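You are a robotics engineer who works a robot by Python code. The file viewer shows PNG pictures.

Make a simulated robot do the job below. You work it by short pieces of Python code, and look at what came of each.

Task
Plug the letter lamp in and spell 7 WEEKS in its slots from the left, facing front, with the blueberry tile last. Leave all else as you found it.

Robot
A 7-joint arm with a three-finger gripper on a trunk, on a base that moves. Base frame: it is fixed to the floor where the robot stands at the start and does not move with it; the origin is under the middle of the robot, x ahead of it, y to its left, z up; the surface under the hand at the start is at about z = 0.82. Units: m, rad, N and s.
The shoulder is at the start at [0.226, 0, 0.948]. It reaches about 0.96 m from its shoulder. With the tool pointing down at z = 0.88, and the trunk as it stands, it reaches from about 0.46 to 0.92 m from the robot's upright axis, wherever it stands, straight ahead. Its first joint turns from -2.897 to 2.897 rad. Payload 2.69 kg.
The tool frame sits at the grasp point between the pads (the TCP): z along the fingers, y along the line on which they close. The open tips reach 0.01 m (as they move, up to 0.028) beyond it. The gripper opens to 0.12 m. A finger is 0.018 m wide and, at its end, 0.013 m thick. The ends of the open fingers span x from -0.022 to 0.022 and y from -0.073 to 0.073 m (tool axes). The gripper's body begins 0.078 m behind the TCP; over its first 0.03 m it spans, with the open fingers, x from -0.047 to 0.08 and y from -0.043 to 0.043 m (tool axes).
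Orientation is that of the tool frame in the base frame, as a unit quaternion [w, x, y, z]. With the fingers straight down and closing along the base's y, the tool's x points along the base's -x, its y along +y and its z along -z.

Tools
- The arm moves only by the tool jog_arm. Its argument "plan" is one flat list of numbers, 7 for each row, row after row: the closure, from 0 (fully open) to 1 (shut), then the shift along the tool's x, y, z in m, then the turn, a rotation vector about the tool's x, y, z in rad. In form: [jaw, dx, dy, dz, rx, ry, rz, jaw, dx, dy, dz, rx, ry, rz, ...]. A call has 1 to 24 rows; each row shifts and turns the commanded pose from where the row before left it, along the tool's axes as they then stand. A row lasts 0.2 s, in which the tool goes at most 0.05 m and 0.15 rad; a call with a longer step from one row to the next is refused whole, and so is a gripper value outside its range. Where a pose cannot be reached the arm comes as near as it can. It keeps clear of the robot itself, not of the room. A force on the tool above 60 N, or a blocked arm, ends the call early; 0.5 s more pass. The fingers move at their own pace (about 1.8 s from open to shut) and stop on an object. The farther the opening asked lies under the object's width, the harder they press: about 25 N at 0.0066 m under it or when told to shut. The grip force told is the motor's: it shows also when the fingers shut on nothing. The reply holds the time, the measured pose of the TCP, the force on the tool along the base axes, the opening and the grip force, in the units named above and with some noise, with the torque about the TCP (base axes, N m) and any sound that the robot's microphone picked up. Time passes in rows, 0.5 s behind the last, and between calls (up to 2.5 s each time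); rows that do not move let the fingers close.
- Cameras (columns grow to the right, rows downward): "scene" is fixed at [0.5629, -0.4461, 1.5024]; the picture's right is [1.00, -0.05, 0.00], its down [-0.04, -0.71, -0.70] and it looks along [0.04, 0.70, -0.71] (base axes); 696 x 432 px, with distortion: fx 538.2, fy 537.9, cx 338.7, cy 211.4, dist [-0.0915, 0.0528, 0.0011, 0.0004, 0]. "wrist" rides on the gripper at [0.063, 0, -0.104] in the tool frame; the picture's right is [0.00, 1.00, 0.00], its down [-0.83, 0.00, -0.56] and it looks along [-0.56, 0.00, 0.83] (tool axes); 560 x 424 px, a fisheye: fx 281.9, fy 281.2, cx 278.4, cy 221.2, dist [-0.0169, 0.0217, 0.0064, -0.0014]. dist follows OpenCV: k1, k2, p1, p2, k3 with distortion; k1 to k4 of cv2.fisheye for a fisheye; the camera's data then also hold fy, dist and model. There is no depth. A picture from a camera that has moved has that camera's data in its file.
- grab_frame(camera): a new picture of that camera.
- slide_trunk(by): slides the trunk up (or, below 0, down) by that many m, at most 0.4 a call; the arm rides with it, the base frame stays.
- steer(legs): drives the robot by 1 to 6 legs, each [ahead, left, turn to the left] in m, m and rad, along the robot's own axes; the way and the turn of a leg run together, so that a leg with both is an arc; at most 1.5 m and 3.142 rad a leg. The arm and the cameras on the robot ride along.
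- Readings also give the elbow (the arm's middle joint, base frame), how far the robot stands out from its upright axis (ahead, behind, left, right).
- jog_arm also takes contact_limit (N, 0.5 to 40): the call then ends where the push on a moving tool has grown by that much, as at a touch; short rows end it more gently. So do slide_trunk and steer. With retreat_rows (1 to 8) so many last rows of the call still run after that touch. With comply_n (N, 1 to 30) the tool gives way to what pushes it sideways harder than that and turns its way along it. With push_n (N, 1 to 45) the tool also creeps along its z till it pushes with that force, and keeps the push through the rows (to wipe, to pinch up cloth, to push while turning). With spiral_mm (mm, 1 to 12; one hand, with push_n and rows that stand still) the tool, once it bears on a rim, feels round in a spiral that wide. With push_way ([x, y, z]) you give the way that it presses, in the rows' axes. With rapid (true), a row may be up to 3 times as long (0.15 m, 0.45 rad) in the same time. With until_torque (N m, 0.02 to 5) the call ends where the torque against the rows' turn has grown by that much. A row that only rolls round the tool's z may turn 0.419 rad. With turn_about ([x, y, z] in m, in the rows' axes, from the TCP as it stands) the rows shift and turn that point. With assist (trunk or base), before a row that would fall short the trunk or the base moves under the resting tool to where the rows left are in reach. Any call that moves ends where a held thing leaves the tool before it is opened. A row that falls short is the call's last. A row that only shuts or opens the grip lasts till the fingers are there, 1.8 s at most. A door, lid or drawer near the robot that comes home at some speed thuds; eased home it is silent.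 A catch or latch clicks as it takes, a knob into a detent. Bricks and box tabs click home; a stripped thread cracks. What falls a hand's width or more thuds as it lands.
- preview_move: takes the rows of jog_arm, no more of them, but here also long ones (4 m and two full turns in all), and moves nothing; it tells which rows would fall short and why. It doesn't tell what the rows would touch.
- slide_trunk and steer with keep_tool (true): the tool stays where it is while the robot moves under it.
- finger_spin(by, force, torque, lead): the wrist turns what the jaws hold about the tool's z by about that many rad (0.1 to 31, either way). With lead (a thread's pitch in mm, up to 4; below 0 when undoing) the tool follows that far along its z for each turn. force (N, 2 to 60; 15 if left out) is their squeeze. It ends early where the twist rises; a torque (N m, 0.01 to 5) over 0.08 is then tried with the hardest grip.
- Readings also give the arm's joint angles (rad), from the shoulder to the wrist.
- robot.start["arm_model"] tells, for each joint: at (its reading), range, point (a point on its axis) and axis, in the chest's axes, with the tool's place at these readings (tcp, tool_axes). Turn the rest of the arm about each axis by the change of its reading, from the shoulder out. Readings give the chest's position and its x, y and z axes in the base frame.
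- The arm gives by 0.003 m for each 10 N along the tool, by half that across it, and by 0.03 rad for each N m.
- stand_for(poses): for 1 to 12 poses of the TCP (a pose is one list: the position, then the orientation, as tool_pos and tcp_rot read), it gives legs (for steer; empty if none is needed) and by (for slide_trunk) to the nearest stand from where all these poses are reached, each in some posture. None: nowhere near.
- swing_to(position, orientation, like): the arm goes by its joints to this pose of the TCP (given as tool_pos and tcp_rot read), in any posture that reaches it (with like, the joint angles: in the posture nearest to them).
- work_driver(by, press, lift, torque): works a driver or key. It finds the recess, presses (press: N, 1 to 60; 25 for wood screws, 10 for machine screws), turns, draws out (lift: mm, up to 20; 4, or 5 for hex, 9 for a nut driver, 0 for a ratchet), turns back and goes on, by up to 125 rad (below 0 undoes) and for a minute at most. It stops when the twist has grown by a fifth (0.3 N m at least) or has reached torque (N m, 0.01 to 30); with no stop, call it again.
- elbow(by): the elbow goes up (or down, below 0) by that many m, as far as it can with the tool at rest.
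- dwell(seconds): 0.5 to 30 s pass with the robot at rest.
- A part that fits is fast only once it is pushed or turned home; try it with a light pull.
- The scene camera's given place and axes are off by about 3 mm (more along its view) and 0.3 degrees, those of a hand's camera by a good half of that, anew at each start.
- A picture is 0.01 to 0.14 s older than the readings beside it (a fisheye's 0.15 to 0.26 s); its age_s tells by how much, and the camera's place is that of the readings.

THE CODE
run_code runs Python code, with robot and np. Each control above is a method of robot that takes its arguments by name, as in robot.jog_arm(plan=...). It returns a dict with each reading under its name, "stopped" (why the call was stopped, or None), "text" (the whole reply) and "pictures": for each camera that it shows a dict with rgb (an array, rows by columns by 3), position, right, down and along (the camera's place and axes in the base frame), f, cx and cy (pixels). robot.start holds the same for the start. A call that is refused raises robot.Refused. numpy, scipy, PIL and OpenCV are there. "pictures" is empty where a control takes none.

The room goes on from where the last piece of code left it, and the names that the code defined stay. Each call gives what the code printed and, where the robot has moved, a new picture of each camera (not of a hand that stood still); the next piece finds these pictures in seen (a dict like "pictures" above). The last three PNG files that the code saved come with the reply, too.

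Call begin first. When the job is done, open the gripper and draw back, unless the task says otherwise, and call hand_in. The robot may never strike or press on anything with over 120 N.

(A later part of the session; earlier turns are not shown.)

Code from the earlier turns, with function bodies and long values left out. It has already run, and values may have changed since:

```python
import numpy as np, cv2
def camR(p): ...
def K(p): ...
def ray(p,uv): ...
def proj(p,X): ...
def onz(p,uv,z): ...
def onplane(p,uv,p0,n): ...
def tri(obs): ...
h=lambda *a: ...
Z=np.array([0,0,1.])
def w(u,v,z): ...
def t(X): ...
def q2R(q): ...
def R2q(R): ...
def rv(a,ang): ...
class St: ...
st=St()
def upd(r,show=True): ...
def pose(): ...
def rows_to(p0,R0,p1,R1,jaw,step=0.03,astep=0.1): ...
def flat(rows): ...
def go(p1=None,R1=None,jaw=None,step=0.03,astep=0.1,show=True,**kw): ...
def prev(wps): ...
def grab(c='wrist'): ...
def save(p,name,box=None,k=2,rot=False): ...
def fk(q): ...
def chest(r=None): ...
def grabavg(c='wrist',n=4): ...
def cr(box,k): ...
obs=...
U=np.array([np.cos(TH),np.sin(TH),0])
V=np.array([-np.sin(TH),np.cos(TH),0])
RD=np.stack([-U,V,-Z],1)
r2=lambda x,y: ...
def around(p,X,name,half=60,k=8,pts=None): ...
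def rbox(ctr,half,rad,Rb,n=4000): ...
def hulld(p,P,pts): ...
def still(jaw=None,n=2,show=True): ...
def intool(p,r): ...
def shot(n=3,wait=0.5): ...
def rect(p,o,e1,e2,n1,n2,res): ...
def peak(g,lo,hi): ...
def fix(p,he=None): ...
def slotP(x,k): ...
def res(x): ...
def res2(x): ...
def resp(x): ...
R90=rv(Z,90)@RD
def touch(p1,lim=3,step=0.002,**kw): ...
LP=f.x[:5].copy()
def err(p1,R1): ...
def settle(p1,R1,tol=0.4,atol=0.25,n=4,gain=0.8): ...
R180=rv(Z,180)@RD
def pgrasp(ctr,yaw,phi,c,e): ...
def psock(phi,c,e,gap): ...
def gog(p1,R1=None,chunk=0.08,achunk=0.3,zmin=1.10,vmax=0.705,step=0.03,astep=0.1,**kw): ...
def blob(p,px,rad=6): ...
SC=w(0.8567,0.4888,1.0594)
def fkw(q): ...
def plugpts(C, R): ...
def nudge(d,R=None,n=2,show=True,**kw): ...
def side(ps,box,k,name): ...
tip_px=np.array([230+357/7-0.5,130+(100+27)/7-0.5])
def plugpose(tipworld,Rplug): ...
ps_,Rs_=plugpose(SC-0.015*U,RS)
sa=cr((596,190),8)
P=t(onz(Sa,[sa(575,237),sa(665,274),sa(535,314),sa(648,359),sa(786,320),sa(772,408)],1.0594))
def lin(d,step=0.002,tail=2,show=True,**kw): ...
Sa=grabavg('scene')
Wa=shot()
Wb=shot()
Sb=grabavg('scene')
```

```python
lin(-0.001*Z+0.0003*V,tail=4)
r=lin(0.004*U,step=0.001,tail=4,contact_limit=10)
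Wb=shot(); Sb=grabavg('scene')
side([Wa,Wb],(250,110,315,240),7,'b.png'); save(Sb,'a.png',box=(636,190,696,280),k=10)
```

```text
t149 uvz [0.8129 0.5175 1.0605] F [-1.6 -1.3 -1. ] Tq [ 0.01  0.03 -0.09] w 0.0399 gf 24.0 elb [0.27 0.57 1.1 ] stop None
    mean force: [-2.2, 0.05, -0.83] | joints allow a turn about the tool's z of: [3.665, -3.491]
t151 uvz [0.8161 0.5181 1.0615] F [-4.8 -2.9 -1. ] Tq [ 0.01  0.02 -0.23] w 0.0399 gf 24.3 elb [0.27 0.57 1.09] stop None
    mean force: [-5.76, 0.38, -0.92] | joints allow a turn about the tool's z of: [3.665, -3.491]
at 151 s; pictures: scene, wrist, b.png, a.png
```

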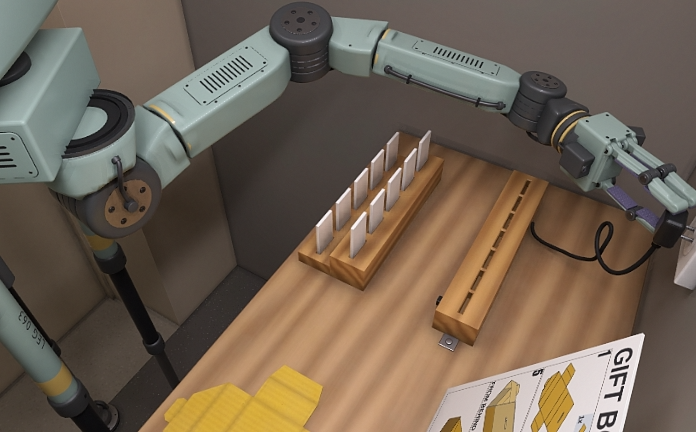

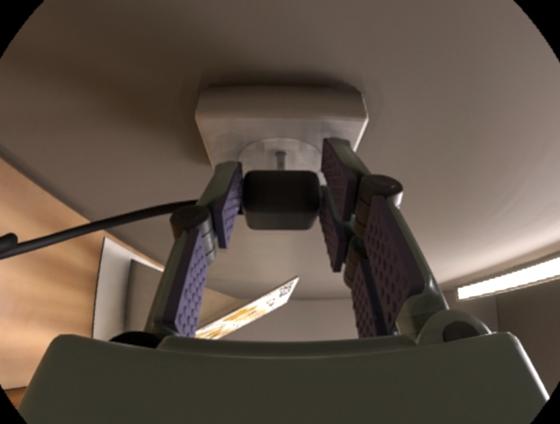

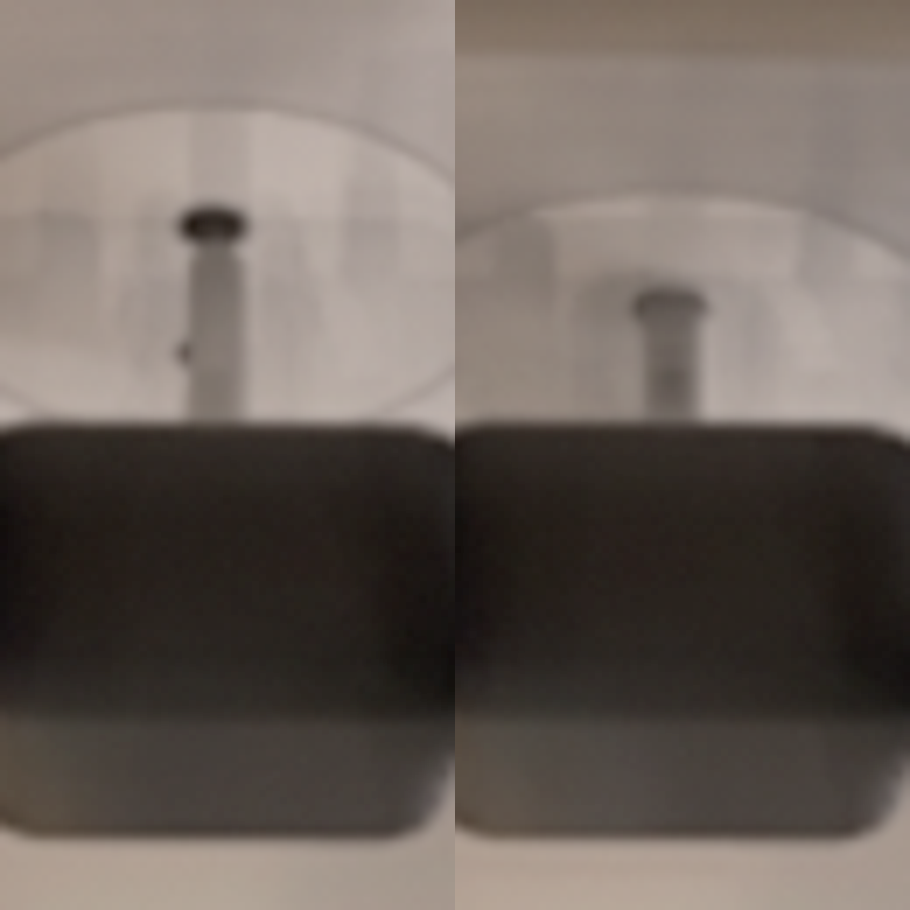

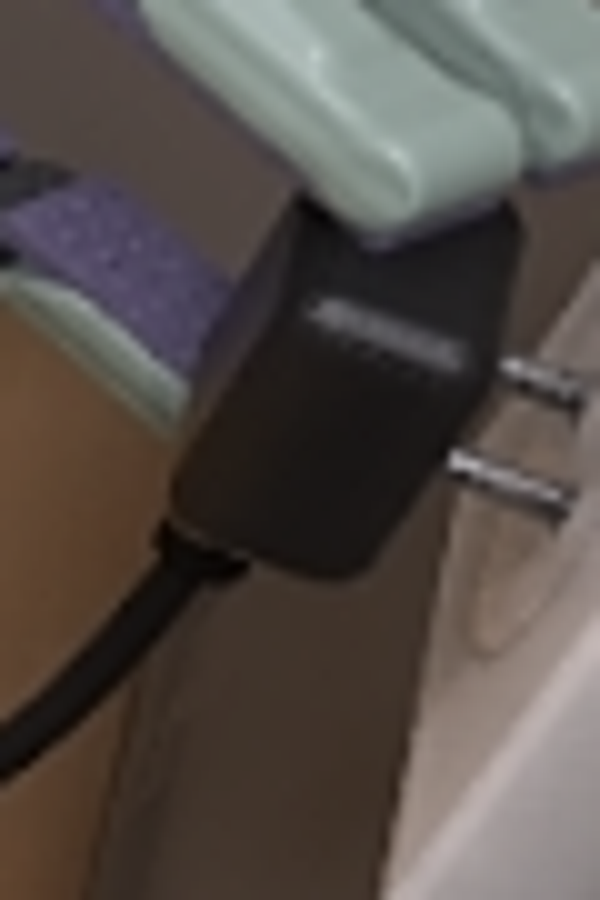

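```python
def meanF(r):
    return t(r['mean force']) if 'mean force' in r else None
for i in range(3):
    r=lin(0.003*U,step=0.001,tail=4,contact_limit=10); print('   mean uvz',meanF(r))
    if r['stopped'] or meanF(r)[0]<-16: break
Wc=shot(); Sb=grabavg('scene')
side([Wb,Wc],(230,110,345,240),6,'b.png'); save(Sb,'a.png',box=(636,190,696,280),k=10)
```

```text
t153 uvz [0.8192 0.5172 1.0599] F [-5.7 -0.8 -0.9] Tq [ 0.    0.   -0.29] w 0.0399 gf 23.4 elb [0.28 0.57 1.1 ] stop None
    mean force: [-6.58, 2.01, -0.64] | joints allow a turn about the tool's z of: [3.491, -3.491]
   mean uvz [-6.5755 -2.0246 -0.64  ]
t155 uvz [0.8196 0.5186 1.059 ] F [-13.4  -4.   -2.4] Tq [ 0.   -0.06 -0.3 ] w 0.0399 gf 24.0 elb [0.28 0.57 1.09] stop None
    mean force: [-13.29, 3.75, -2.15] | joints allow a turn about the tool's z of: [3.491, -3.491]
   mean uvz [-13.1073  -4.3457  -2.15  ]
t156 uvz [0.8197 0.5185 1.059 ] F [-17.5  -4.   -3.4] Tq [-0.01 -0.07 -0.33] w 0.0399 gf 24.0 elb [0.28 0.57 1.09] stop None
    mean force: [-16.93, 5.95, -4.34] | joints allow a turn about the tool's z of: [3.491, -3.491]
   mean uvz [-17.3549  -4.5647  -4.34  ]
at 157 s; pictures: scene, wrist, b.png, a.png
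```

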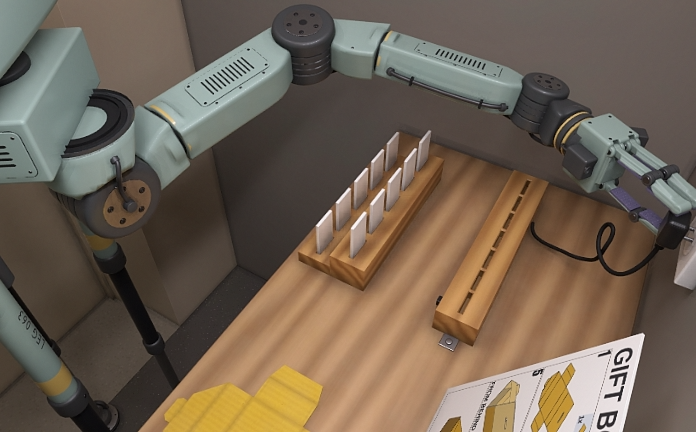

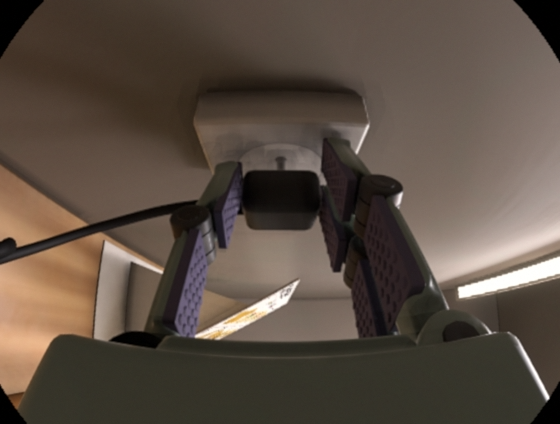

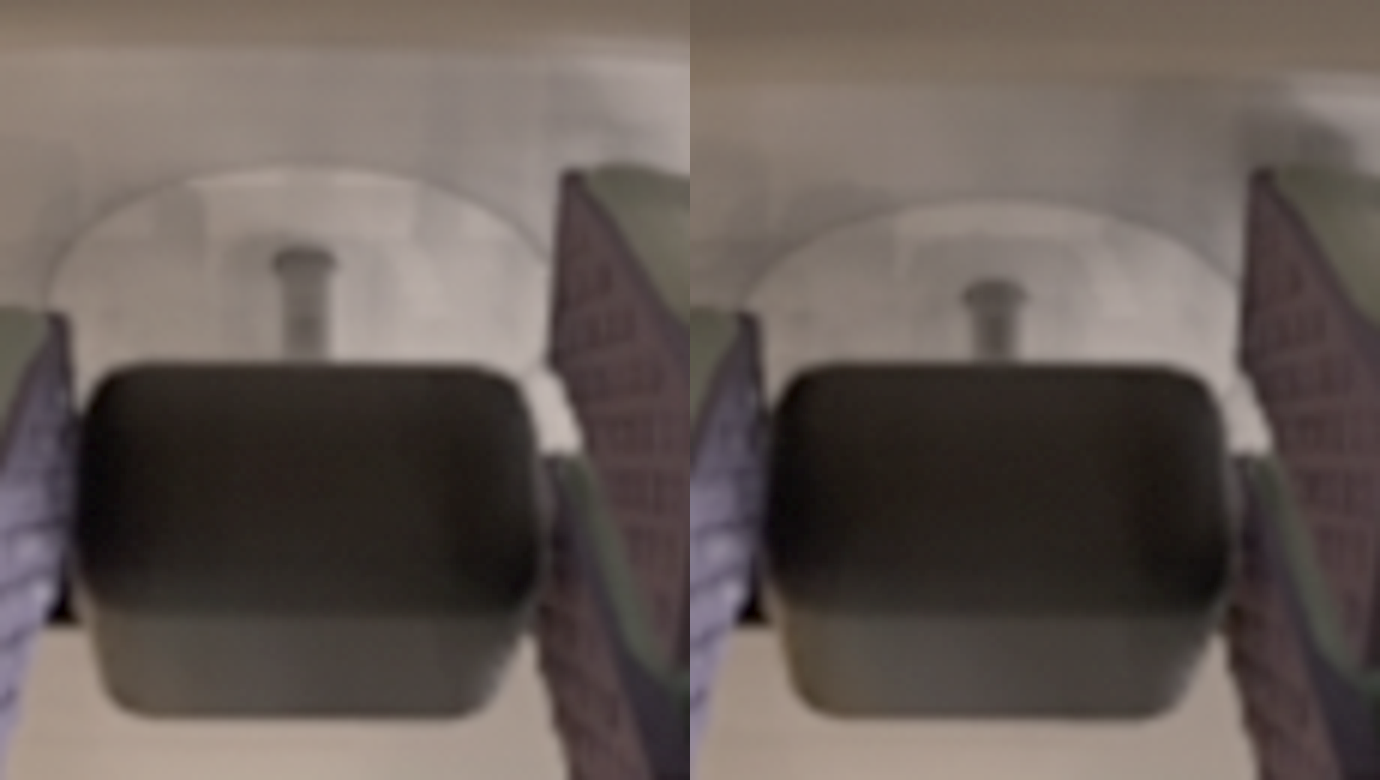

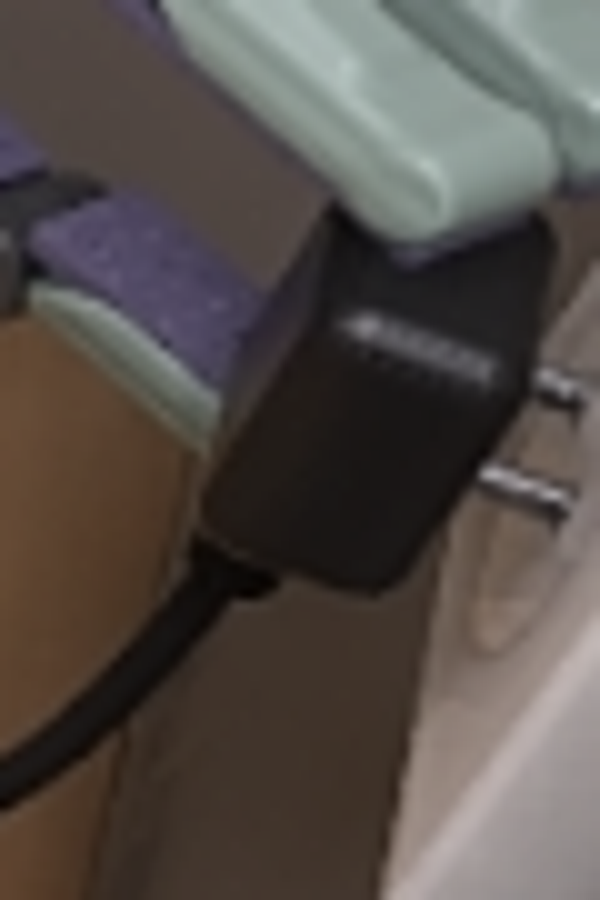

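```python
r=lin(-0.003*U-0.0005*V,step=0.001,tail=4); print(meanF(r))
r=lin(-0.002*U,step=0.001,tail=4); print(meanF(r))
```

```text
t158 uvz [0.8197 0.5184 1.0589] F [-10.3  -3.   -0.5] Tq [ 0.   -0.13 -0.27] w 0.0399 gf 23.9 elb [0.27 0.57 1.09] stop None
    mean force: [-10.38, 3.81, -0.27] | joints allow a turn about the tool's z of: [3.491, -3.491]
[-10.7313  -2.6645  -0.27  ]
t160 uvz [0.8196 0.5182 1.059 ] F [-5.8 -2.1 -1.9] Tq [ 0.03 -0.09 -0.17] w 0.0399 gf 23.8 elb [0.28 0.57 1.09] stop None
    mean force: [-6.06, 1.03, -1.17] | joints allow a turn about the tool's z of: [3.491, -3.491]
[-5.5955 -2.5446 -1.17  ]
at 160 s; pictures: scene, wrist
```

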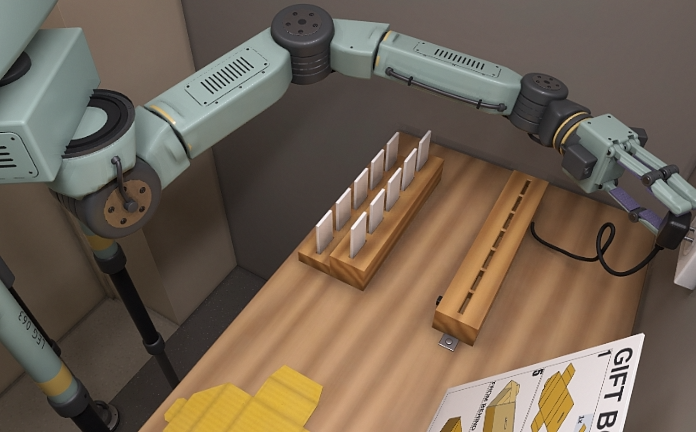

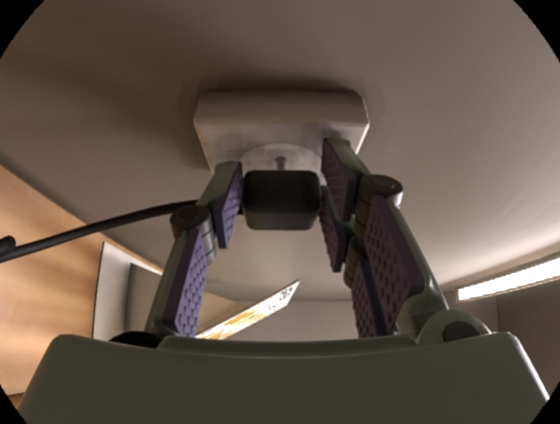

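```python
r=lin(-0.0015*U-0.0005*V,step=0.001,tail=4); print(meanF(r))
r=still(0.622,4); print(meanF(r))
Wd=shot(wait=2); Sd=grabavg('scene')
side([Wc,Wd],(230,110,345,240),6,'b.png'); side([Sb,Sd],(636,190,696,280),10,'a.png')
```

```text
t161 uvz [0.8195 0.5181 1.059 ] F [-2.7 -2.3  1. ] Tq [-0.01 -0.07 -0.15] w 0.0399 gf 24.3 elb [0.28 0.58 1.09] stop None
    mean force: [-3.62, 0.09, 0.68] | joints allow a turn about the tool's z of: [3.665, -3.491]
[-3.048 -1.955  0.68 ]
t162 uvz [0.8208 0.5183 1.0584] F [-1.5 -1.2 -0.9] Tq [ 0.02 -0.06 -0.02] w 0.0452 gf 0.2 elb [0.28 0.57 1.09] stop None
    mean force: [-2.52, 0.77, -0.65] | joints allow a turn about the tool's z of: [3.665, -3.491]
[-2.5184 -0.7752 -0.65  ]
at 164 s; pictures: scene, wrist, b.png, a.png
```

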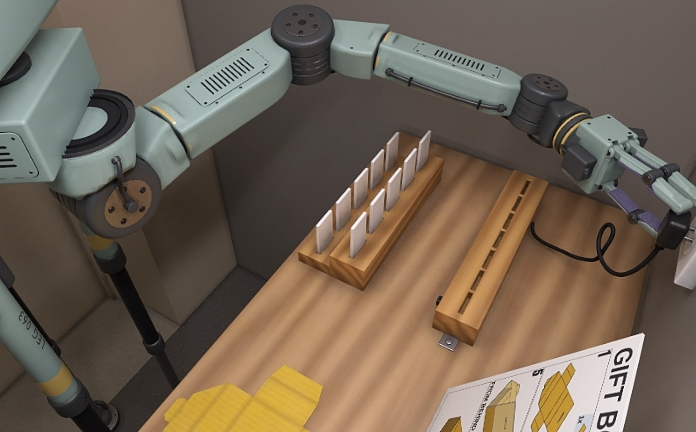

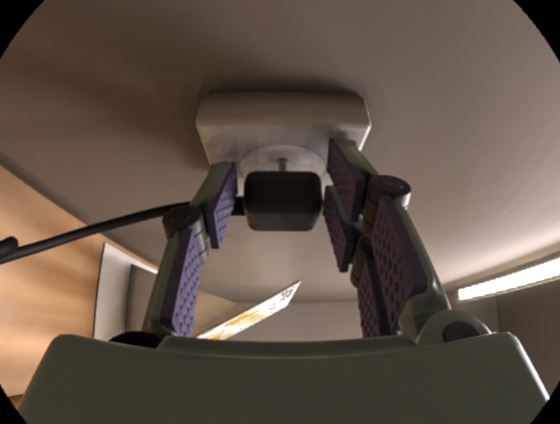

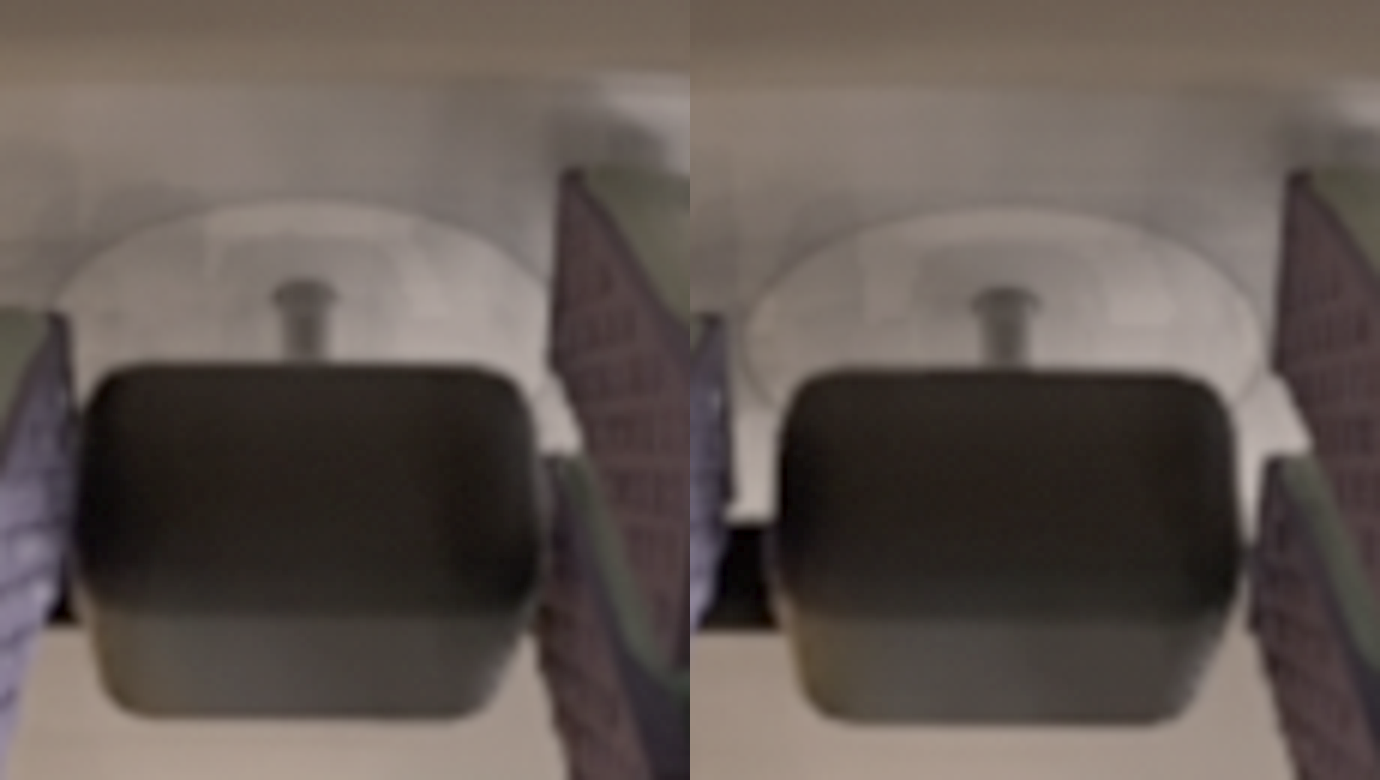

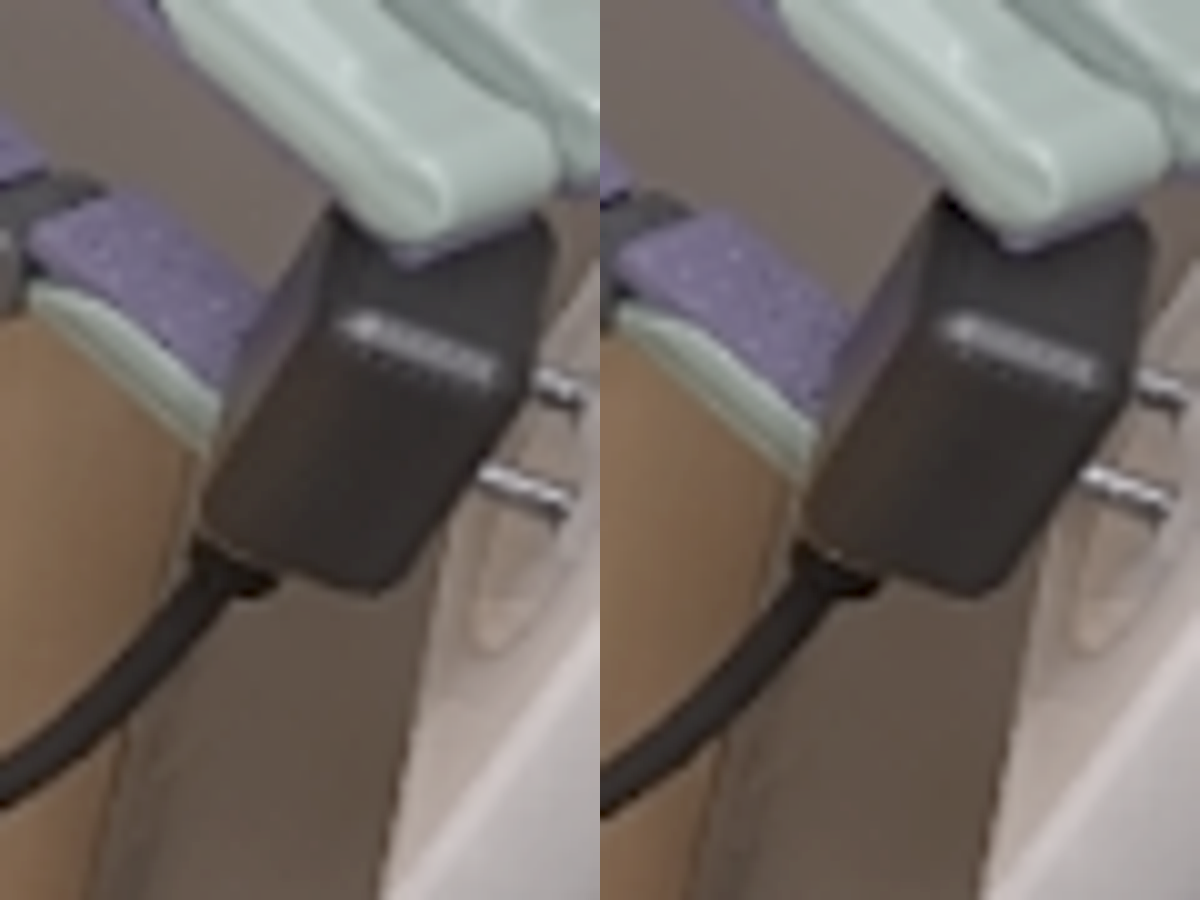

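```python
still(0.58,1)
p0,R0=pose()
lin(-0.004*U+0.001*V,step=0.002,tail=1)
r=lin(-0.045*R0[:,2],step=0.005,contact_limit=3)
corner=np.array([0.021,0.005,0.026])
pp=SC-0.050*U-Rs_@corner; print(t(pp),t(pose()[0]))
if not r['stopped']:
    p0=pose()[0]; du=min(0,t(pp-p0)[0]-0.0)
    go(p0+du*U,Rs_,step=0.01); still(1.0,2); go(pp,Rs_,step=0.005,contact_limit=3)
We=shot(); Se=grabavg('scene')
save(Se,'a.png',box=(606,170,696,280),k=8); around(fix(We),SC-0.03*U,'b.png',half=70,k=6)
```

```text
t165 uvz [0.8203 0.5181 1.0596] F [-0.6  0.3 -0.4] Tq [ 0.01 -0.05  0.01] w 0.0505 gf 0.2 elb [0.28 0.57 1.09] stop None
    mean force: [-1.18, 0.96, -0.25] | joints allow a turn about the tool's z of: [3.665, -3.491]
t166 uvz [0.8167 0.5182 1.0599] F [-0.1 -0.7  0.6] Tq [-0.    0.02  0.01] w 0.0503 gf 0.0 elb [0.27 0.57 1.1 ] stop None
    joints allow a turn about the tool's z of: [3.665, -3.491]
t168 uvz [0.779  0.5446 1.0591] F [-0.3 -0.1  0.7] Tq [-0.01 -0.03  0.03] w 0.0503 gf 0.1 elb [0.24 0.58 1.1 ] stop None
    mean force: [-0.46, 0.33, -0.22] | joints allow a turn about the tool's z of: [3.665, -3.491]
[0.7734 0.4864 1.0544] [0.779  0.5446 1.0591]
t169 uvz [0.7741 0.5453 1.0607] F [ 0.2 -0.7  0.6] Tq [-0.    0.02 -0.01] w 0.0503 gf 0.1 elb [0.23 0.58 1.1 ] stop None
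    joints allow a turn about the tool's z of: [3.665, -3.491]
t170 uvz [0.774  0.5452 1.0606] F [-1.  -0.5 -0.8] Tq [ 0.01 -0.    0.  ] w 0.0 gf 20.3 elb [0.23 0.58 1.1 ] stop None
    mean force: [-0.25, 0.07, 0.19] | joints allow a turn about the tool's z of: [3.665, -3.491]
t173 uvz [0.7713 0.4855 1.0531] F [-0.3 -0.1 -0.1] Tq [ 0.01 -0.01  0.02] w 0.0 gf 20.5 elb [0.22 0.58 1.1 ] stop None
    joints allow a turn about the tool's z of: [3.665, -3.665]
b.png (np.int64(222), np.int64(37), np.int64(362), np.int64(177)) 6
at 174 s; pictures: scene, wrist, a.png, b.png
```

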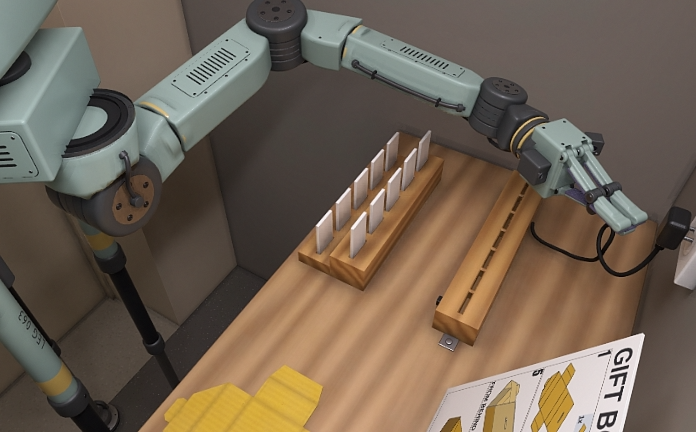

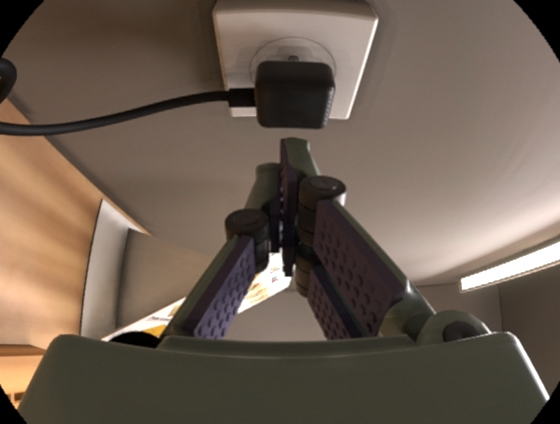

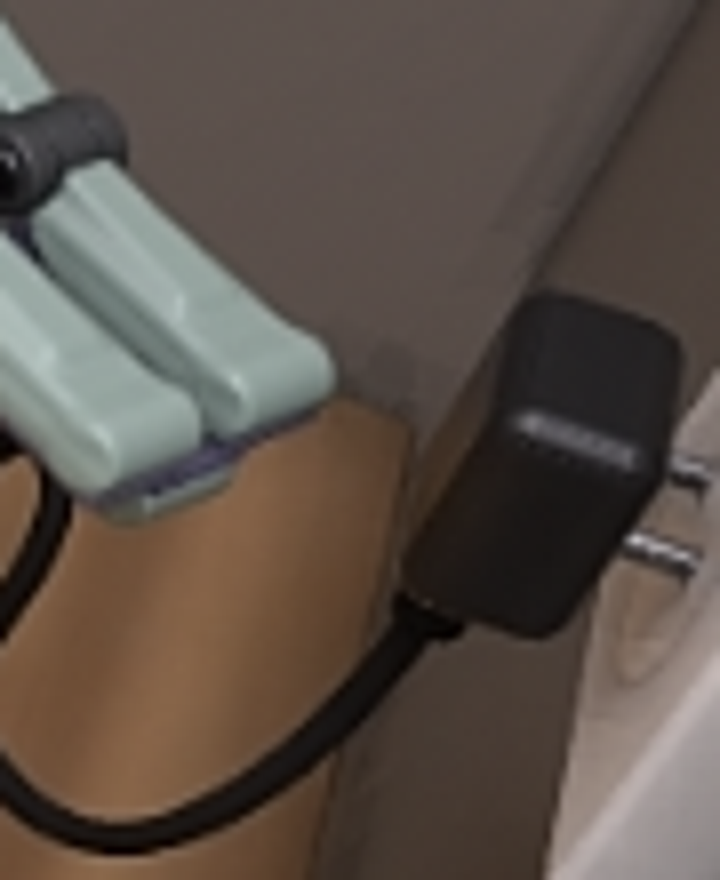

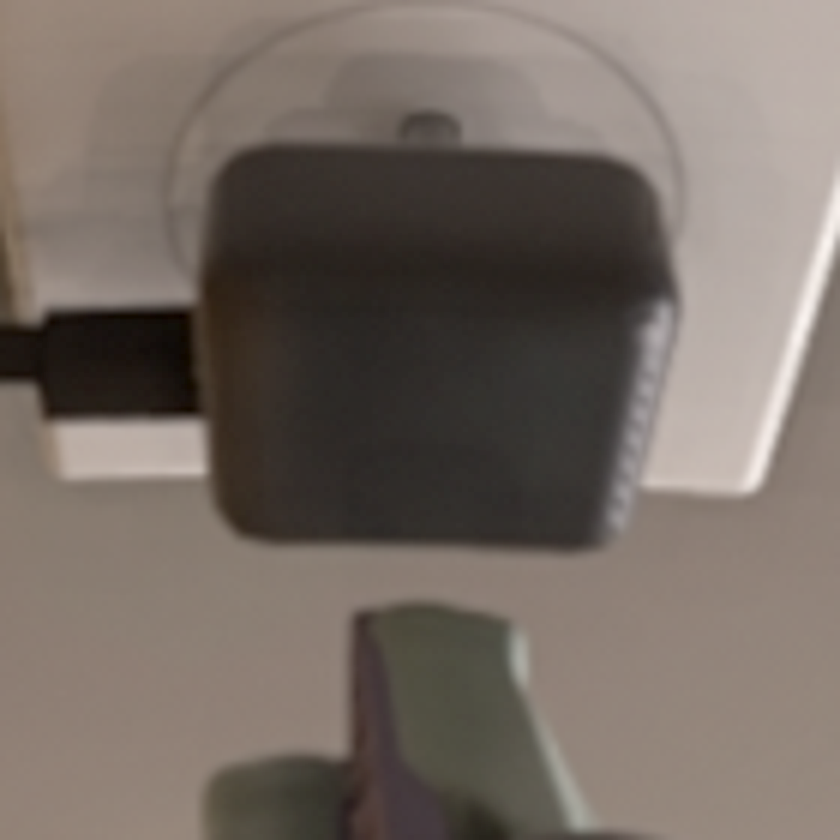

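```python
r=lin(0.024*U+0.0008*Z,step=0.0015,tail=2,contact_limit=3)
u0=t(pose()[0])[0]
for i in range(8):
    r=lin(0.003*U,step=0.001,tail=3); F=meanF(r); print('  in',round((t(pose()[0])[0]-u0)*1000,1),F)
    if r['stopped'] or F[0]<-22: break
Wf=shot(); Sf=grabavg('scene')
save(Sf,'a.png',box=(606,170,696,280),k=8); around(fix(Wf),SC-0.02*U,'b.png',half=70,k=6)
```

```text
t177 uvz [0.789  0.4853 1.0549] F [ 0.1  0.4 -0.4] Tq [-0.02 -0.    0.  ] w 0.0 gf 20.8 elb [0.24 0.58 1.1 ] stop stopped in row 13: the force on the tool changed by as much as was asked; the commanded pose now lies on the row's line, as far along as the tool got
    joints allow a turn about the tool's z of: [3.665, -3.665] | stopped in row 13: the force on the tool changed by as much as was asked; the commanded pose now lies on the row's line, as far along as the tool got
t178 uvz [0.7894 0.4858 1.0556] F [-6.7 -0.9 -0.7] Tq [0.   0.   0.02] w 0.0 gf 20.0 elb [0.24 0.58 1.09] stop None
    mean force: [-4.72, 3.27, -0.53] | joints allow a turn about the tool's z of: [3.665, -3.665]
  in 0.4 [-5.7417  0.0615 -0.53  ]
t179 uvz [0.7915 0.4862 1.0553] F [-6.9 -0.5 -2. ] Tq [ 0.01 -0.02  0.03] w 0.0 gf 20.2 elb [0.24 0.58 1.09] stop None
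    mean force: [-6.12, 3.31, -0.62] | joints allow a turn about the tool's z of: [3.665, -3.665]
  in 2.5 [-6.9234 -0.6902 -0.62  ]
t180 uvz [0.7927 0.4856 1.0558] F [-12.4  -2.2  -1.4] Tq [-0.    0.02  0.03] w 0.0 gf 20.5 elb [0.25 0.58 1.09] stop None
    mean force: [-11.06, 6.07, -1.39] | joints allow a turn about the tool's z of: [3.665, -3.665]
  in 3.7 [-12.5614  -1.1743  -1.39  ]
t182 uvz [0.7936 0.4862 1.0562] F [-19.6  -3.   -2.6] Tq [-0.    0.06 -0.02] w 0.0 gf 20.4 elb [0.25 0.58 1.1 ] stop None
    mean force: [-17.5, 8.94, -3.45] | joints allow a turn about the tool's z of: [3.665, -3.491]
  in 4.6 [-19.5032  -2.4083  -3.45  ]
t183 uvz [0.7945 0.4868 1.0553] F [-24.2  -2.8  -4.6] Tq [-0.01  0.07 -0.04] w 0.0 gf 20.4 elb [0.25 0.58 1.1 ] stop None
    mean force: [-21.93, 11.21, -3.96] | joints allow a turn about the tool's z of: [3.665, -3.491]
  in 5.5 [-24.4441  -3.0123  -3.96  ]
b.png (np.int64(223), np.int64(57), np.int64(363), np.int64(197)) 6
at 184 s; pictures: scene, wrist, a.png, b.png
```

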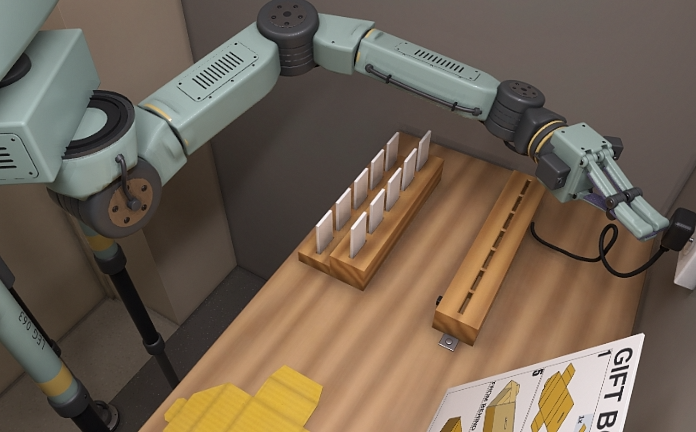

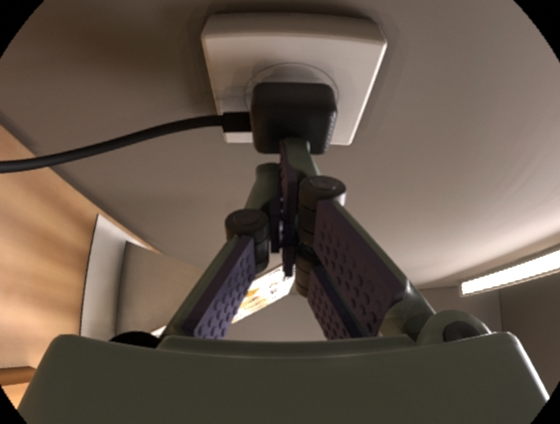

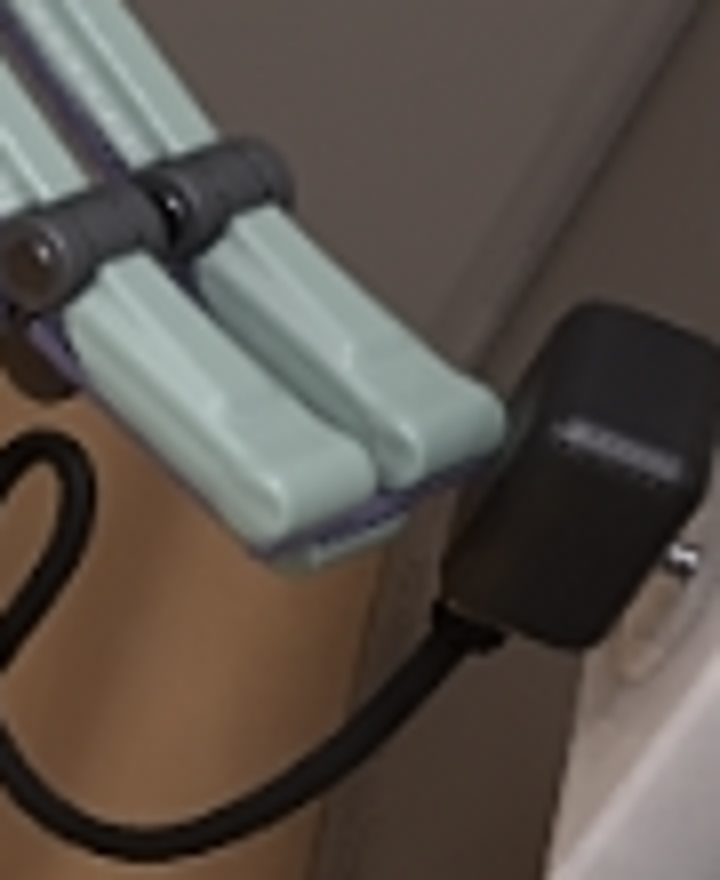

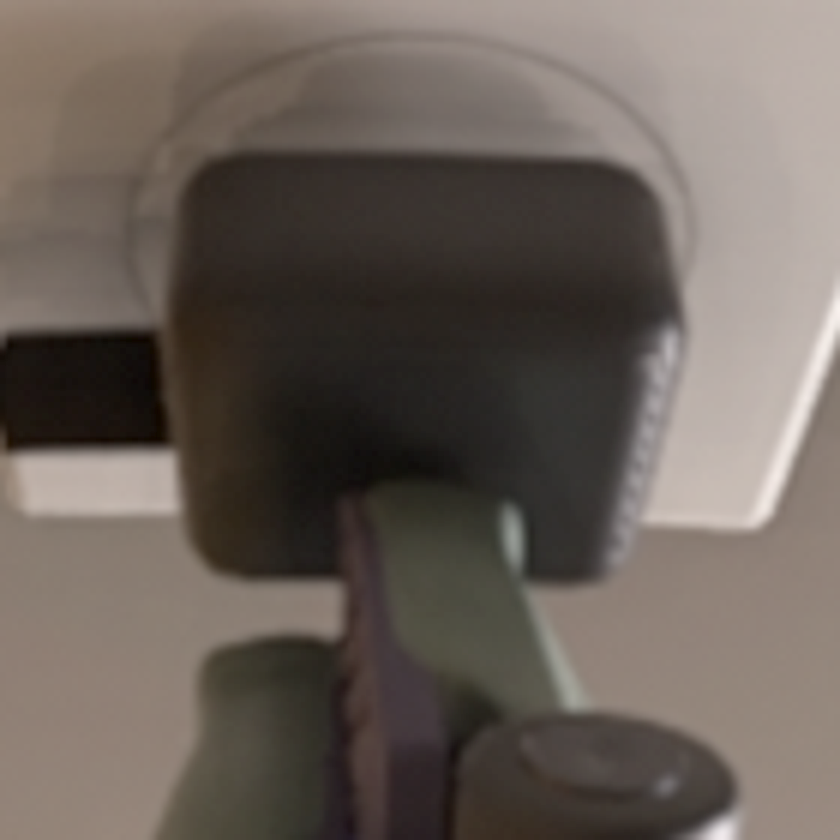

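```python
for i in range(6):
    r=lin(0.0025*U+np.clip(F[1]*0.00012,-0.0006,0.0006)*V+np.clip(F[2]*0.00012,-0.0006,0.0006)*Z,step=0.001,tail=3); F=meanF(r); print('  in',round((t(pose()[0])[0]-u0)*1000,1),F)
    if r['stopped'] or F[0]<-39: break
Wf=shot(); Sf=grabavg('scene')
save(Sf,'a.png',box=(606,170,696,280),k=8); around(fix(Wf),SC-0.02*U,'b.png',half=70,k=6)
```

```text
t185 uvz [0.7984 0.4861 1.0555] F [-22.1  -2.7  -4.4] Tq [-0.01  0.09 -0.06] w 0.0 gf 20.8 elb [0.25 0.58 1.1 ] stop None
    mean force: [-20.3, 9.81, -3.98] | joints allow a turn about the tool's z of: [3.665, -3.491] | heard: snap
  in 9.4 [-22.3095  -3.2577  -3.98  ]
t186 uvz [0.7978 0.4852 1.0547] F [-27.4  -5.4  -3.9] Tq [ 0.02  0.06 -0.08] w 0.0 gf 20.7 elb [0.25 0.58 1.09] stop None
    mean force: [-25.44, 11.91, -3.07] | joints allow a turn about the tool's z of: [3.665, -3.491]
  in 8.8 [-27.7431  -4.4005  -3.07  ]
t188 uvz [0.7979 0.4851 1.0547] F [-32.9  -3.1  -2. ] Tq [ 0.01  0.02 -0.01] w 0.0 gf 19.8 elb [0.25 0.58 1.09] stop None
    mean force: [-29.17, 15.61, -2.04] | joints allow a turn about the tool's z of: [3.665, -3.491]
  in 8.9 [-32.9061  -3.4278  -2.04  ]
t189 uvz [0.798  0.4851 1.0547] F [-40.3  -3.6  -3.2] Tq [-0.03  0.02  0.01] w 0.0 gf 20.4 elb [0.25 0.58 1.09] stop None
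    mean force: [-35.34, 19.93, -3.03] | joints allow a turn about the tool's z of: [3.665, -3.491]
  in 9.0 [-40.4372  -3.3097  -3.03  ]
b.png (np.int64(220), np.int64(62), np.int64(360), np.int64(202)) 6
at 189 s; pictures: scene, wrist, a.png, b.png
```

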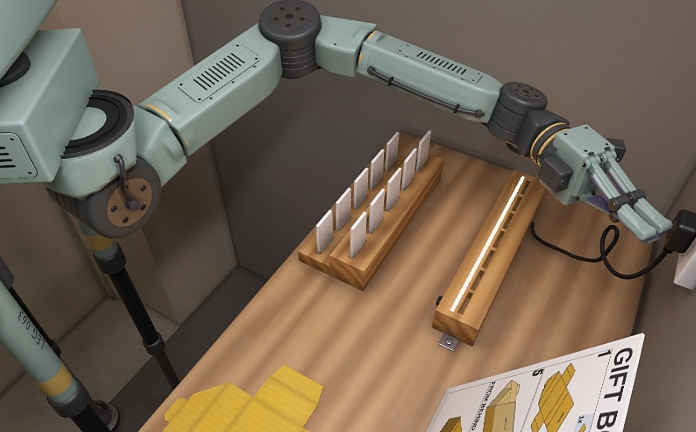

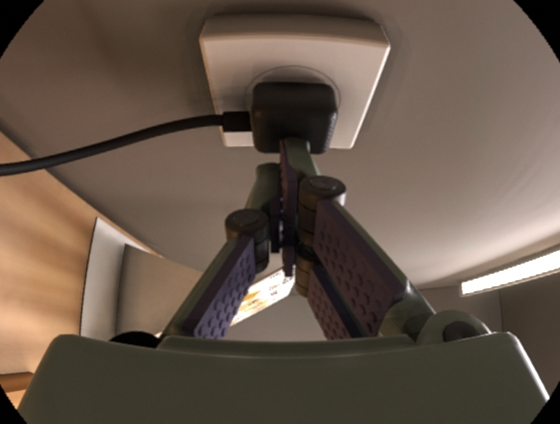

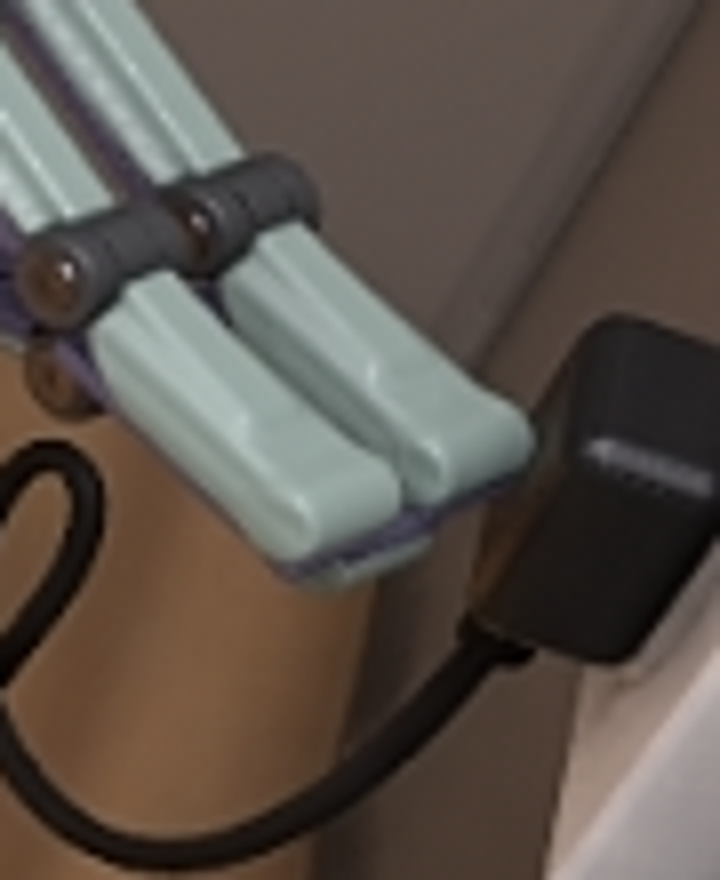

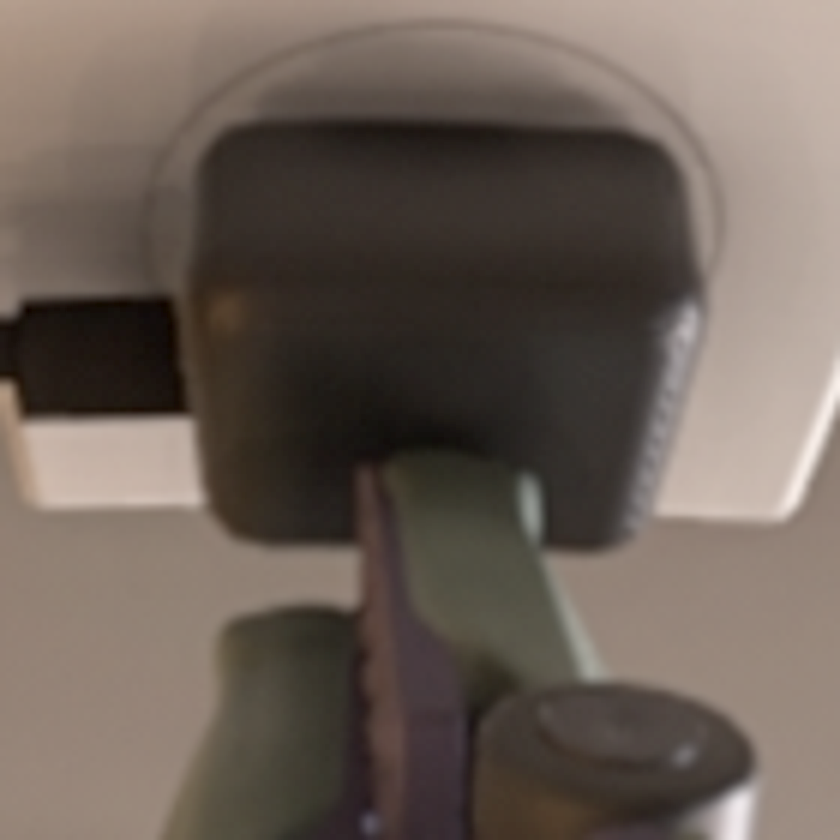

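```python
lin(-0.02*U,step=0.003,tail=1)
st.jaw=0.8
gog(w(0.73,0.50,1.07),Rs_,zmin=1.09)
gog(w(0.71,0.49,1.08),rv(U,-45)@rv(V,-50)@R180,zmin=1.09,achunk=0.25)
gog(w(0.68,0.49,1.07),rv(V,-35)@R180,zmin=1.09,achunk=0.25)
gog(w(0.60,0.50,1.04),rv(Z,135)@RD,zmin=1.09)
gog(w(0.56,0.50,1.04),R90,zmin=1.09,achunk=0.45)
```

```text
t191 uvz [0.7918 0.4836 1.0557] F [ 0.3 -0.2  0.8] Tq [-0.03  0.02  0.  ] w 0.0 gf 20.7 elb [0.24 0.58 1.09] stop None
    joints allow a turn about the tool's z of: [3.665, -3.665]
t192 uvz [0.7304 0.5009 1.0695] F [ 0.4 -0.6  0.5] Tq [-0.01 -0.03  0.05] w 0.0241 gf 0.0 elb [0.18 0.58 1.11] stop None
    joints allow a turn about the tool's z of: [3.84, -3.491]
  q [-1.089, 1.801, 1.679, 1.667, -0.393, 0.663, 0.208]
t196 uvz [0.7087 0.4897 1.0812] F [-0.3  0.2 -0.8] Tq [ 0.01 -0.02  0.01] w 0.0241 gf 0.0 elb [0.17 0.55 1.19] stop None
    joints allow a turn about the tool's z of: [3.491, -3.316]
  q [-1.133, 2.032, 1.552, 1.698, 0.255, 0.698, 0.087]
t200 uvz [0.683  0.4916 1.0696] F [ 0.  -0.7 -0.8] Tq [ 0.01 -0.    0.  ] w 0.0241 gf 0.1 elb [0.19 0.53 1.23] stop None
    joints allow a turn about the tool's z of: [3.316, -2.793]
  q [-1.084, 2.159, 1.379, 1.798, 1.082, 0.997, -0.213]
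t204 uvz [0.5992 0.4978 1.0406] F [ 0.5  0.1 -0.3] Tq [-0.01 -0.03 -0.03] w 0.0241 gf 0.0 elb [0.26 0.55 1.17] stop None
    joints allow a turn about the tool's z of: [2.443, -3.491]
  q [-0.857, 1.953, 1.274, 1.606, 1.175, 1.834, 0.524]
t206 uvz [0.5591 0.5002 1.0378] F [-0.2  0.5 -0.3] Tq [0.   0.01 0.02] w 0.0241 gf 0.1 elb [0.23 0.57 1.15] stop None
    joints allow a turn about the tool's z of: [1.745, -4.363]
  q [-0.953, 1.883, 1.18, 1.716, 1.178, 1.89, 1.276]
at 206 s; pictures: scene, wrist
```

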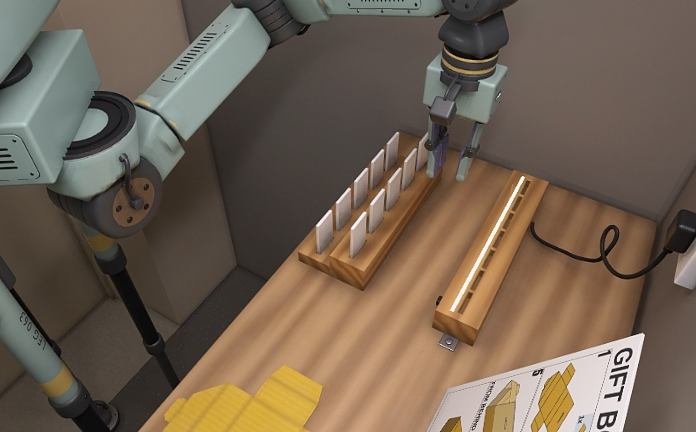

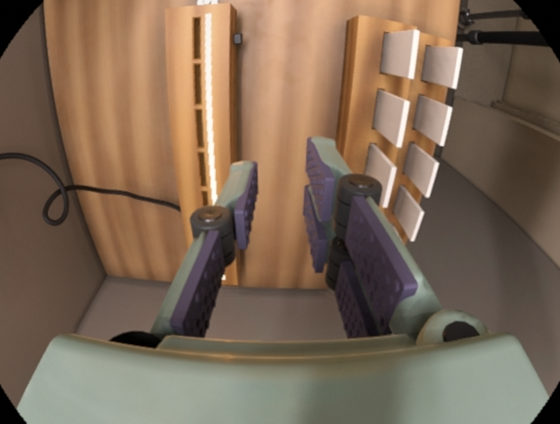

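```python
d=w(0,0.05,0)
r=upd(robot.steer(legs=[[float(d[0]),float(d[1]),0.0]],keep_tool=True)); print(r['joint angles'])
TL={}
for k in ['M','B','Ef','Eb','7','F','W','S']:
    Xs=[]
    for sd in [' r',' l']:
        o=[(fix(p) if p['model']=='fisheye' else p,px) for p,px in obs[k+sd]]
        Xs.append(t(tri(o)[0]))
    print(k,Xs[0],Xs[1]); TL[k]=np.mean(Xs,0)
for k in range(7): print(k,t(slotP(LP,k)))
st.jaw=0.8
gog(w(0.461,0.483,0.985),R90,zmin=1.09)
W7t=shot(); save(W7t,'b.png',box=(200,0,360,300),k=4)
```

```text
t208 uvz [0.5596 0.5    1.0375] F [0.9 0.5 0. ] Tq [0.03 0.01 0.02] w 0.0241 gf 0.1 elb [0.24 0.61 1.15] stop None
[-0.918, 1.904, 1.162, 1.808, 1.124, 1.862, 1.14]
M [0.4017 0.4045 0.9054] [0.4015 0.4439 0.906 ]
B [0.402  0.4621 0.906 ] [0.4012 0.5016 0.9064]
Ef [0.402  0.5196 0.9064] [0.4012 0.559  0.9065]
Eb [0.462  0.4046 0.9332] [0.4614 0.4438 0.933 ]
7 [0.4619 0.4619 0.9331] [0.4615 0.5019 0.9331]
F [0.4623 0.5196 0.9333] [0.4616 0.5596 0.933 ]
W [0.4625 0.5772 0.9333] [0.4616 0.6174 0.9334]
S [0.4629 0.635  0.9332] [0.4617 0.6756 0.9337]
0 [0.6443 0.6979 0.8648]
1 [0.6441 0.6513 0.8648]
2 [0.6439 0.6048 0.8648]
3 [0.6437 0.5582 0.8648]
4 [0.6435 0.5116 0.8648]
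5 [0.6433 0.4651 0.8648]
6 [0.6431 0.4185 0.8648]
t209 uvz [0.4637 0.4794 0.9851] F [-0.1 -0.3 -0.1] Tq [ 0.01 -0.04  0.  ] w 0.0241 gf 0.0 elb [0.14 0.63 1.13] stop None
    joints allow a turn about the tool's z of: [1.92, -1.047]
  q [-1.187, 1.833, 1.112, 2.18, 1.08, 1.777, 1.07]
at 210 s; pictures: scene, wrist, b.png
```

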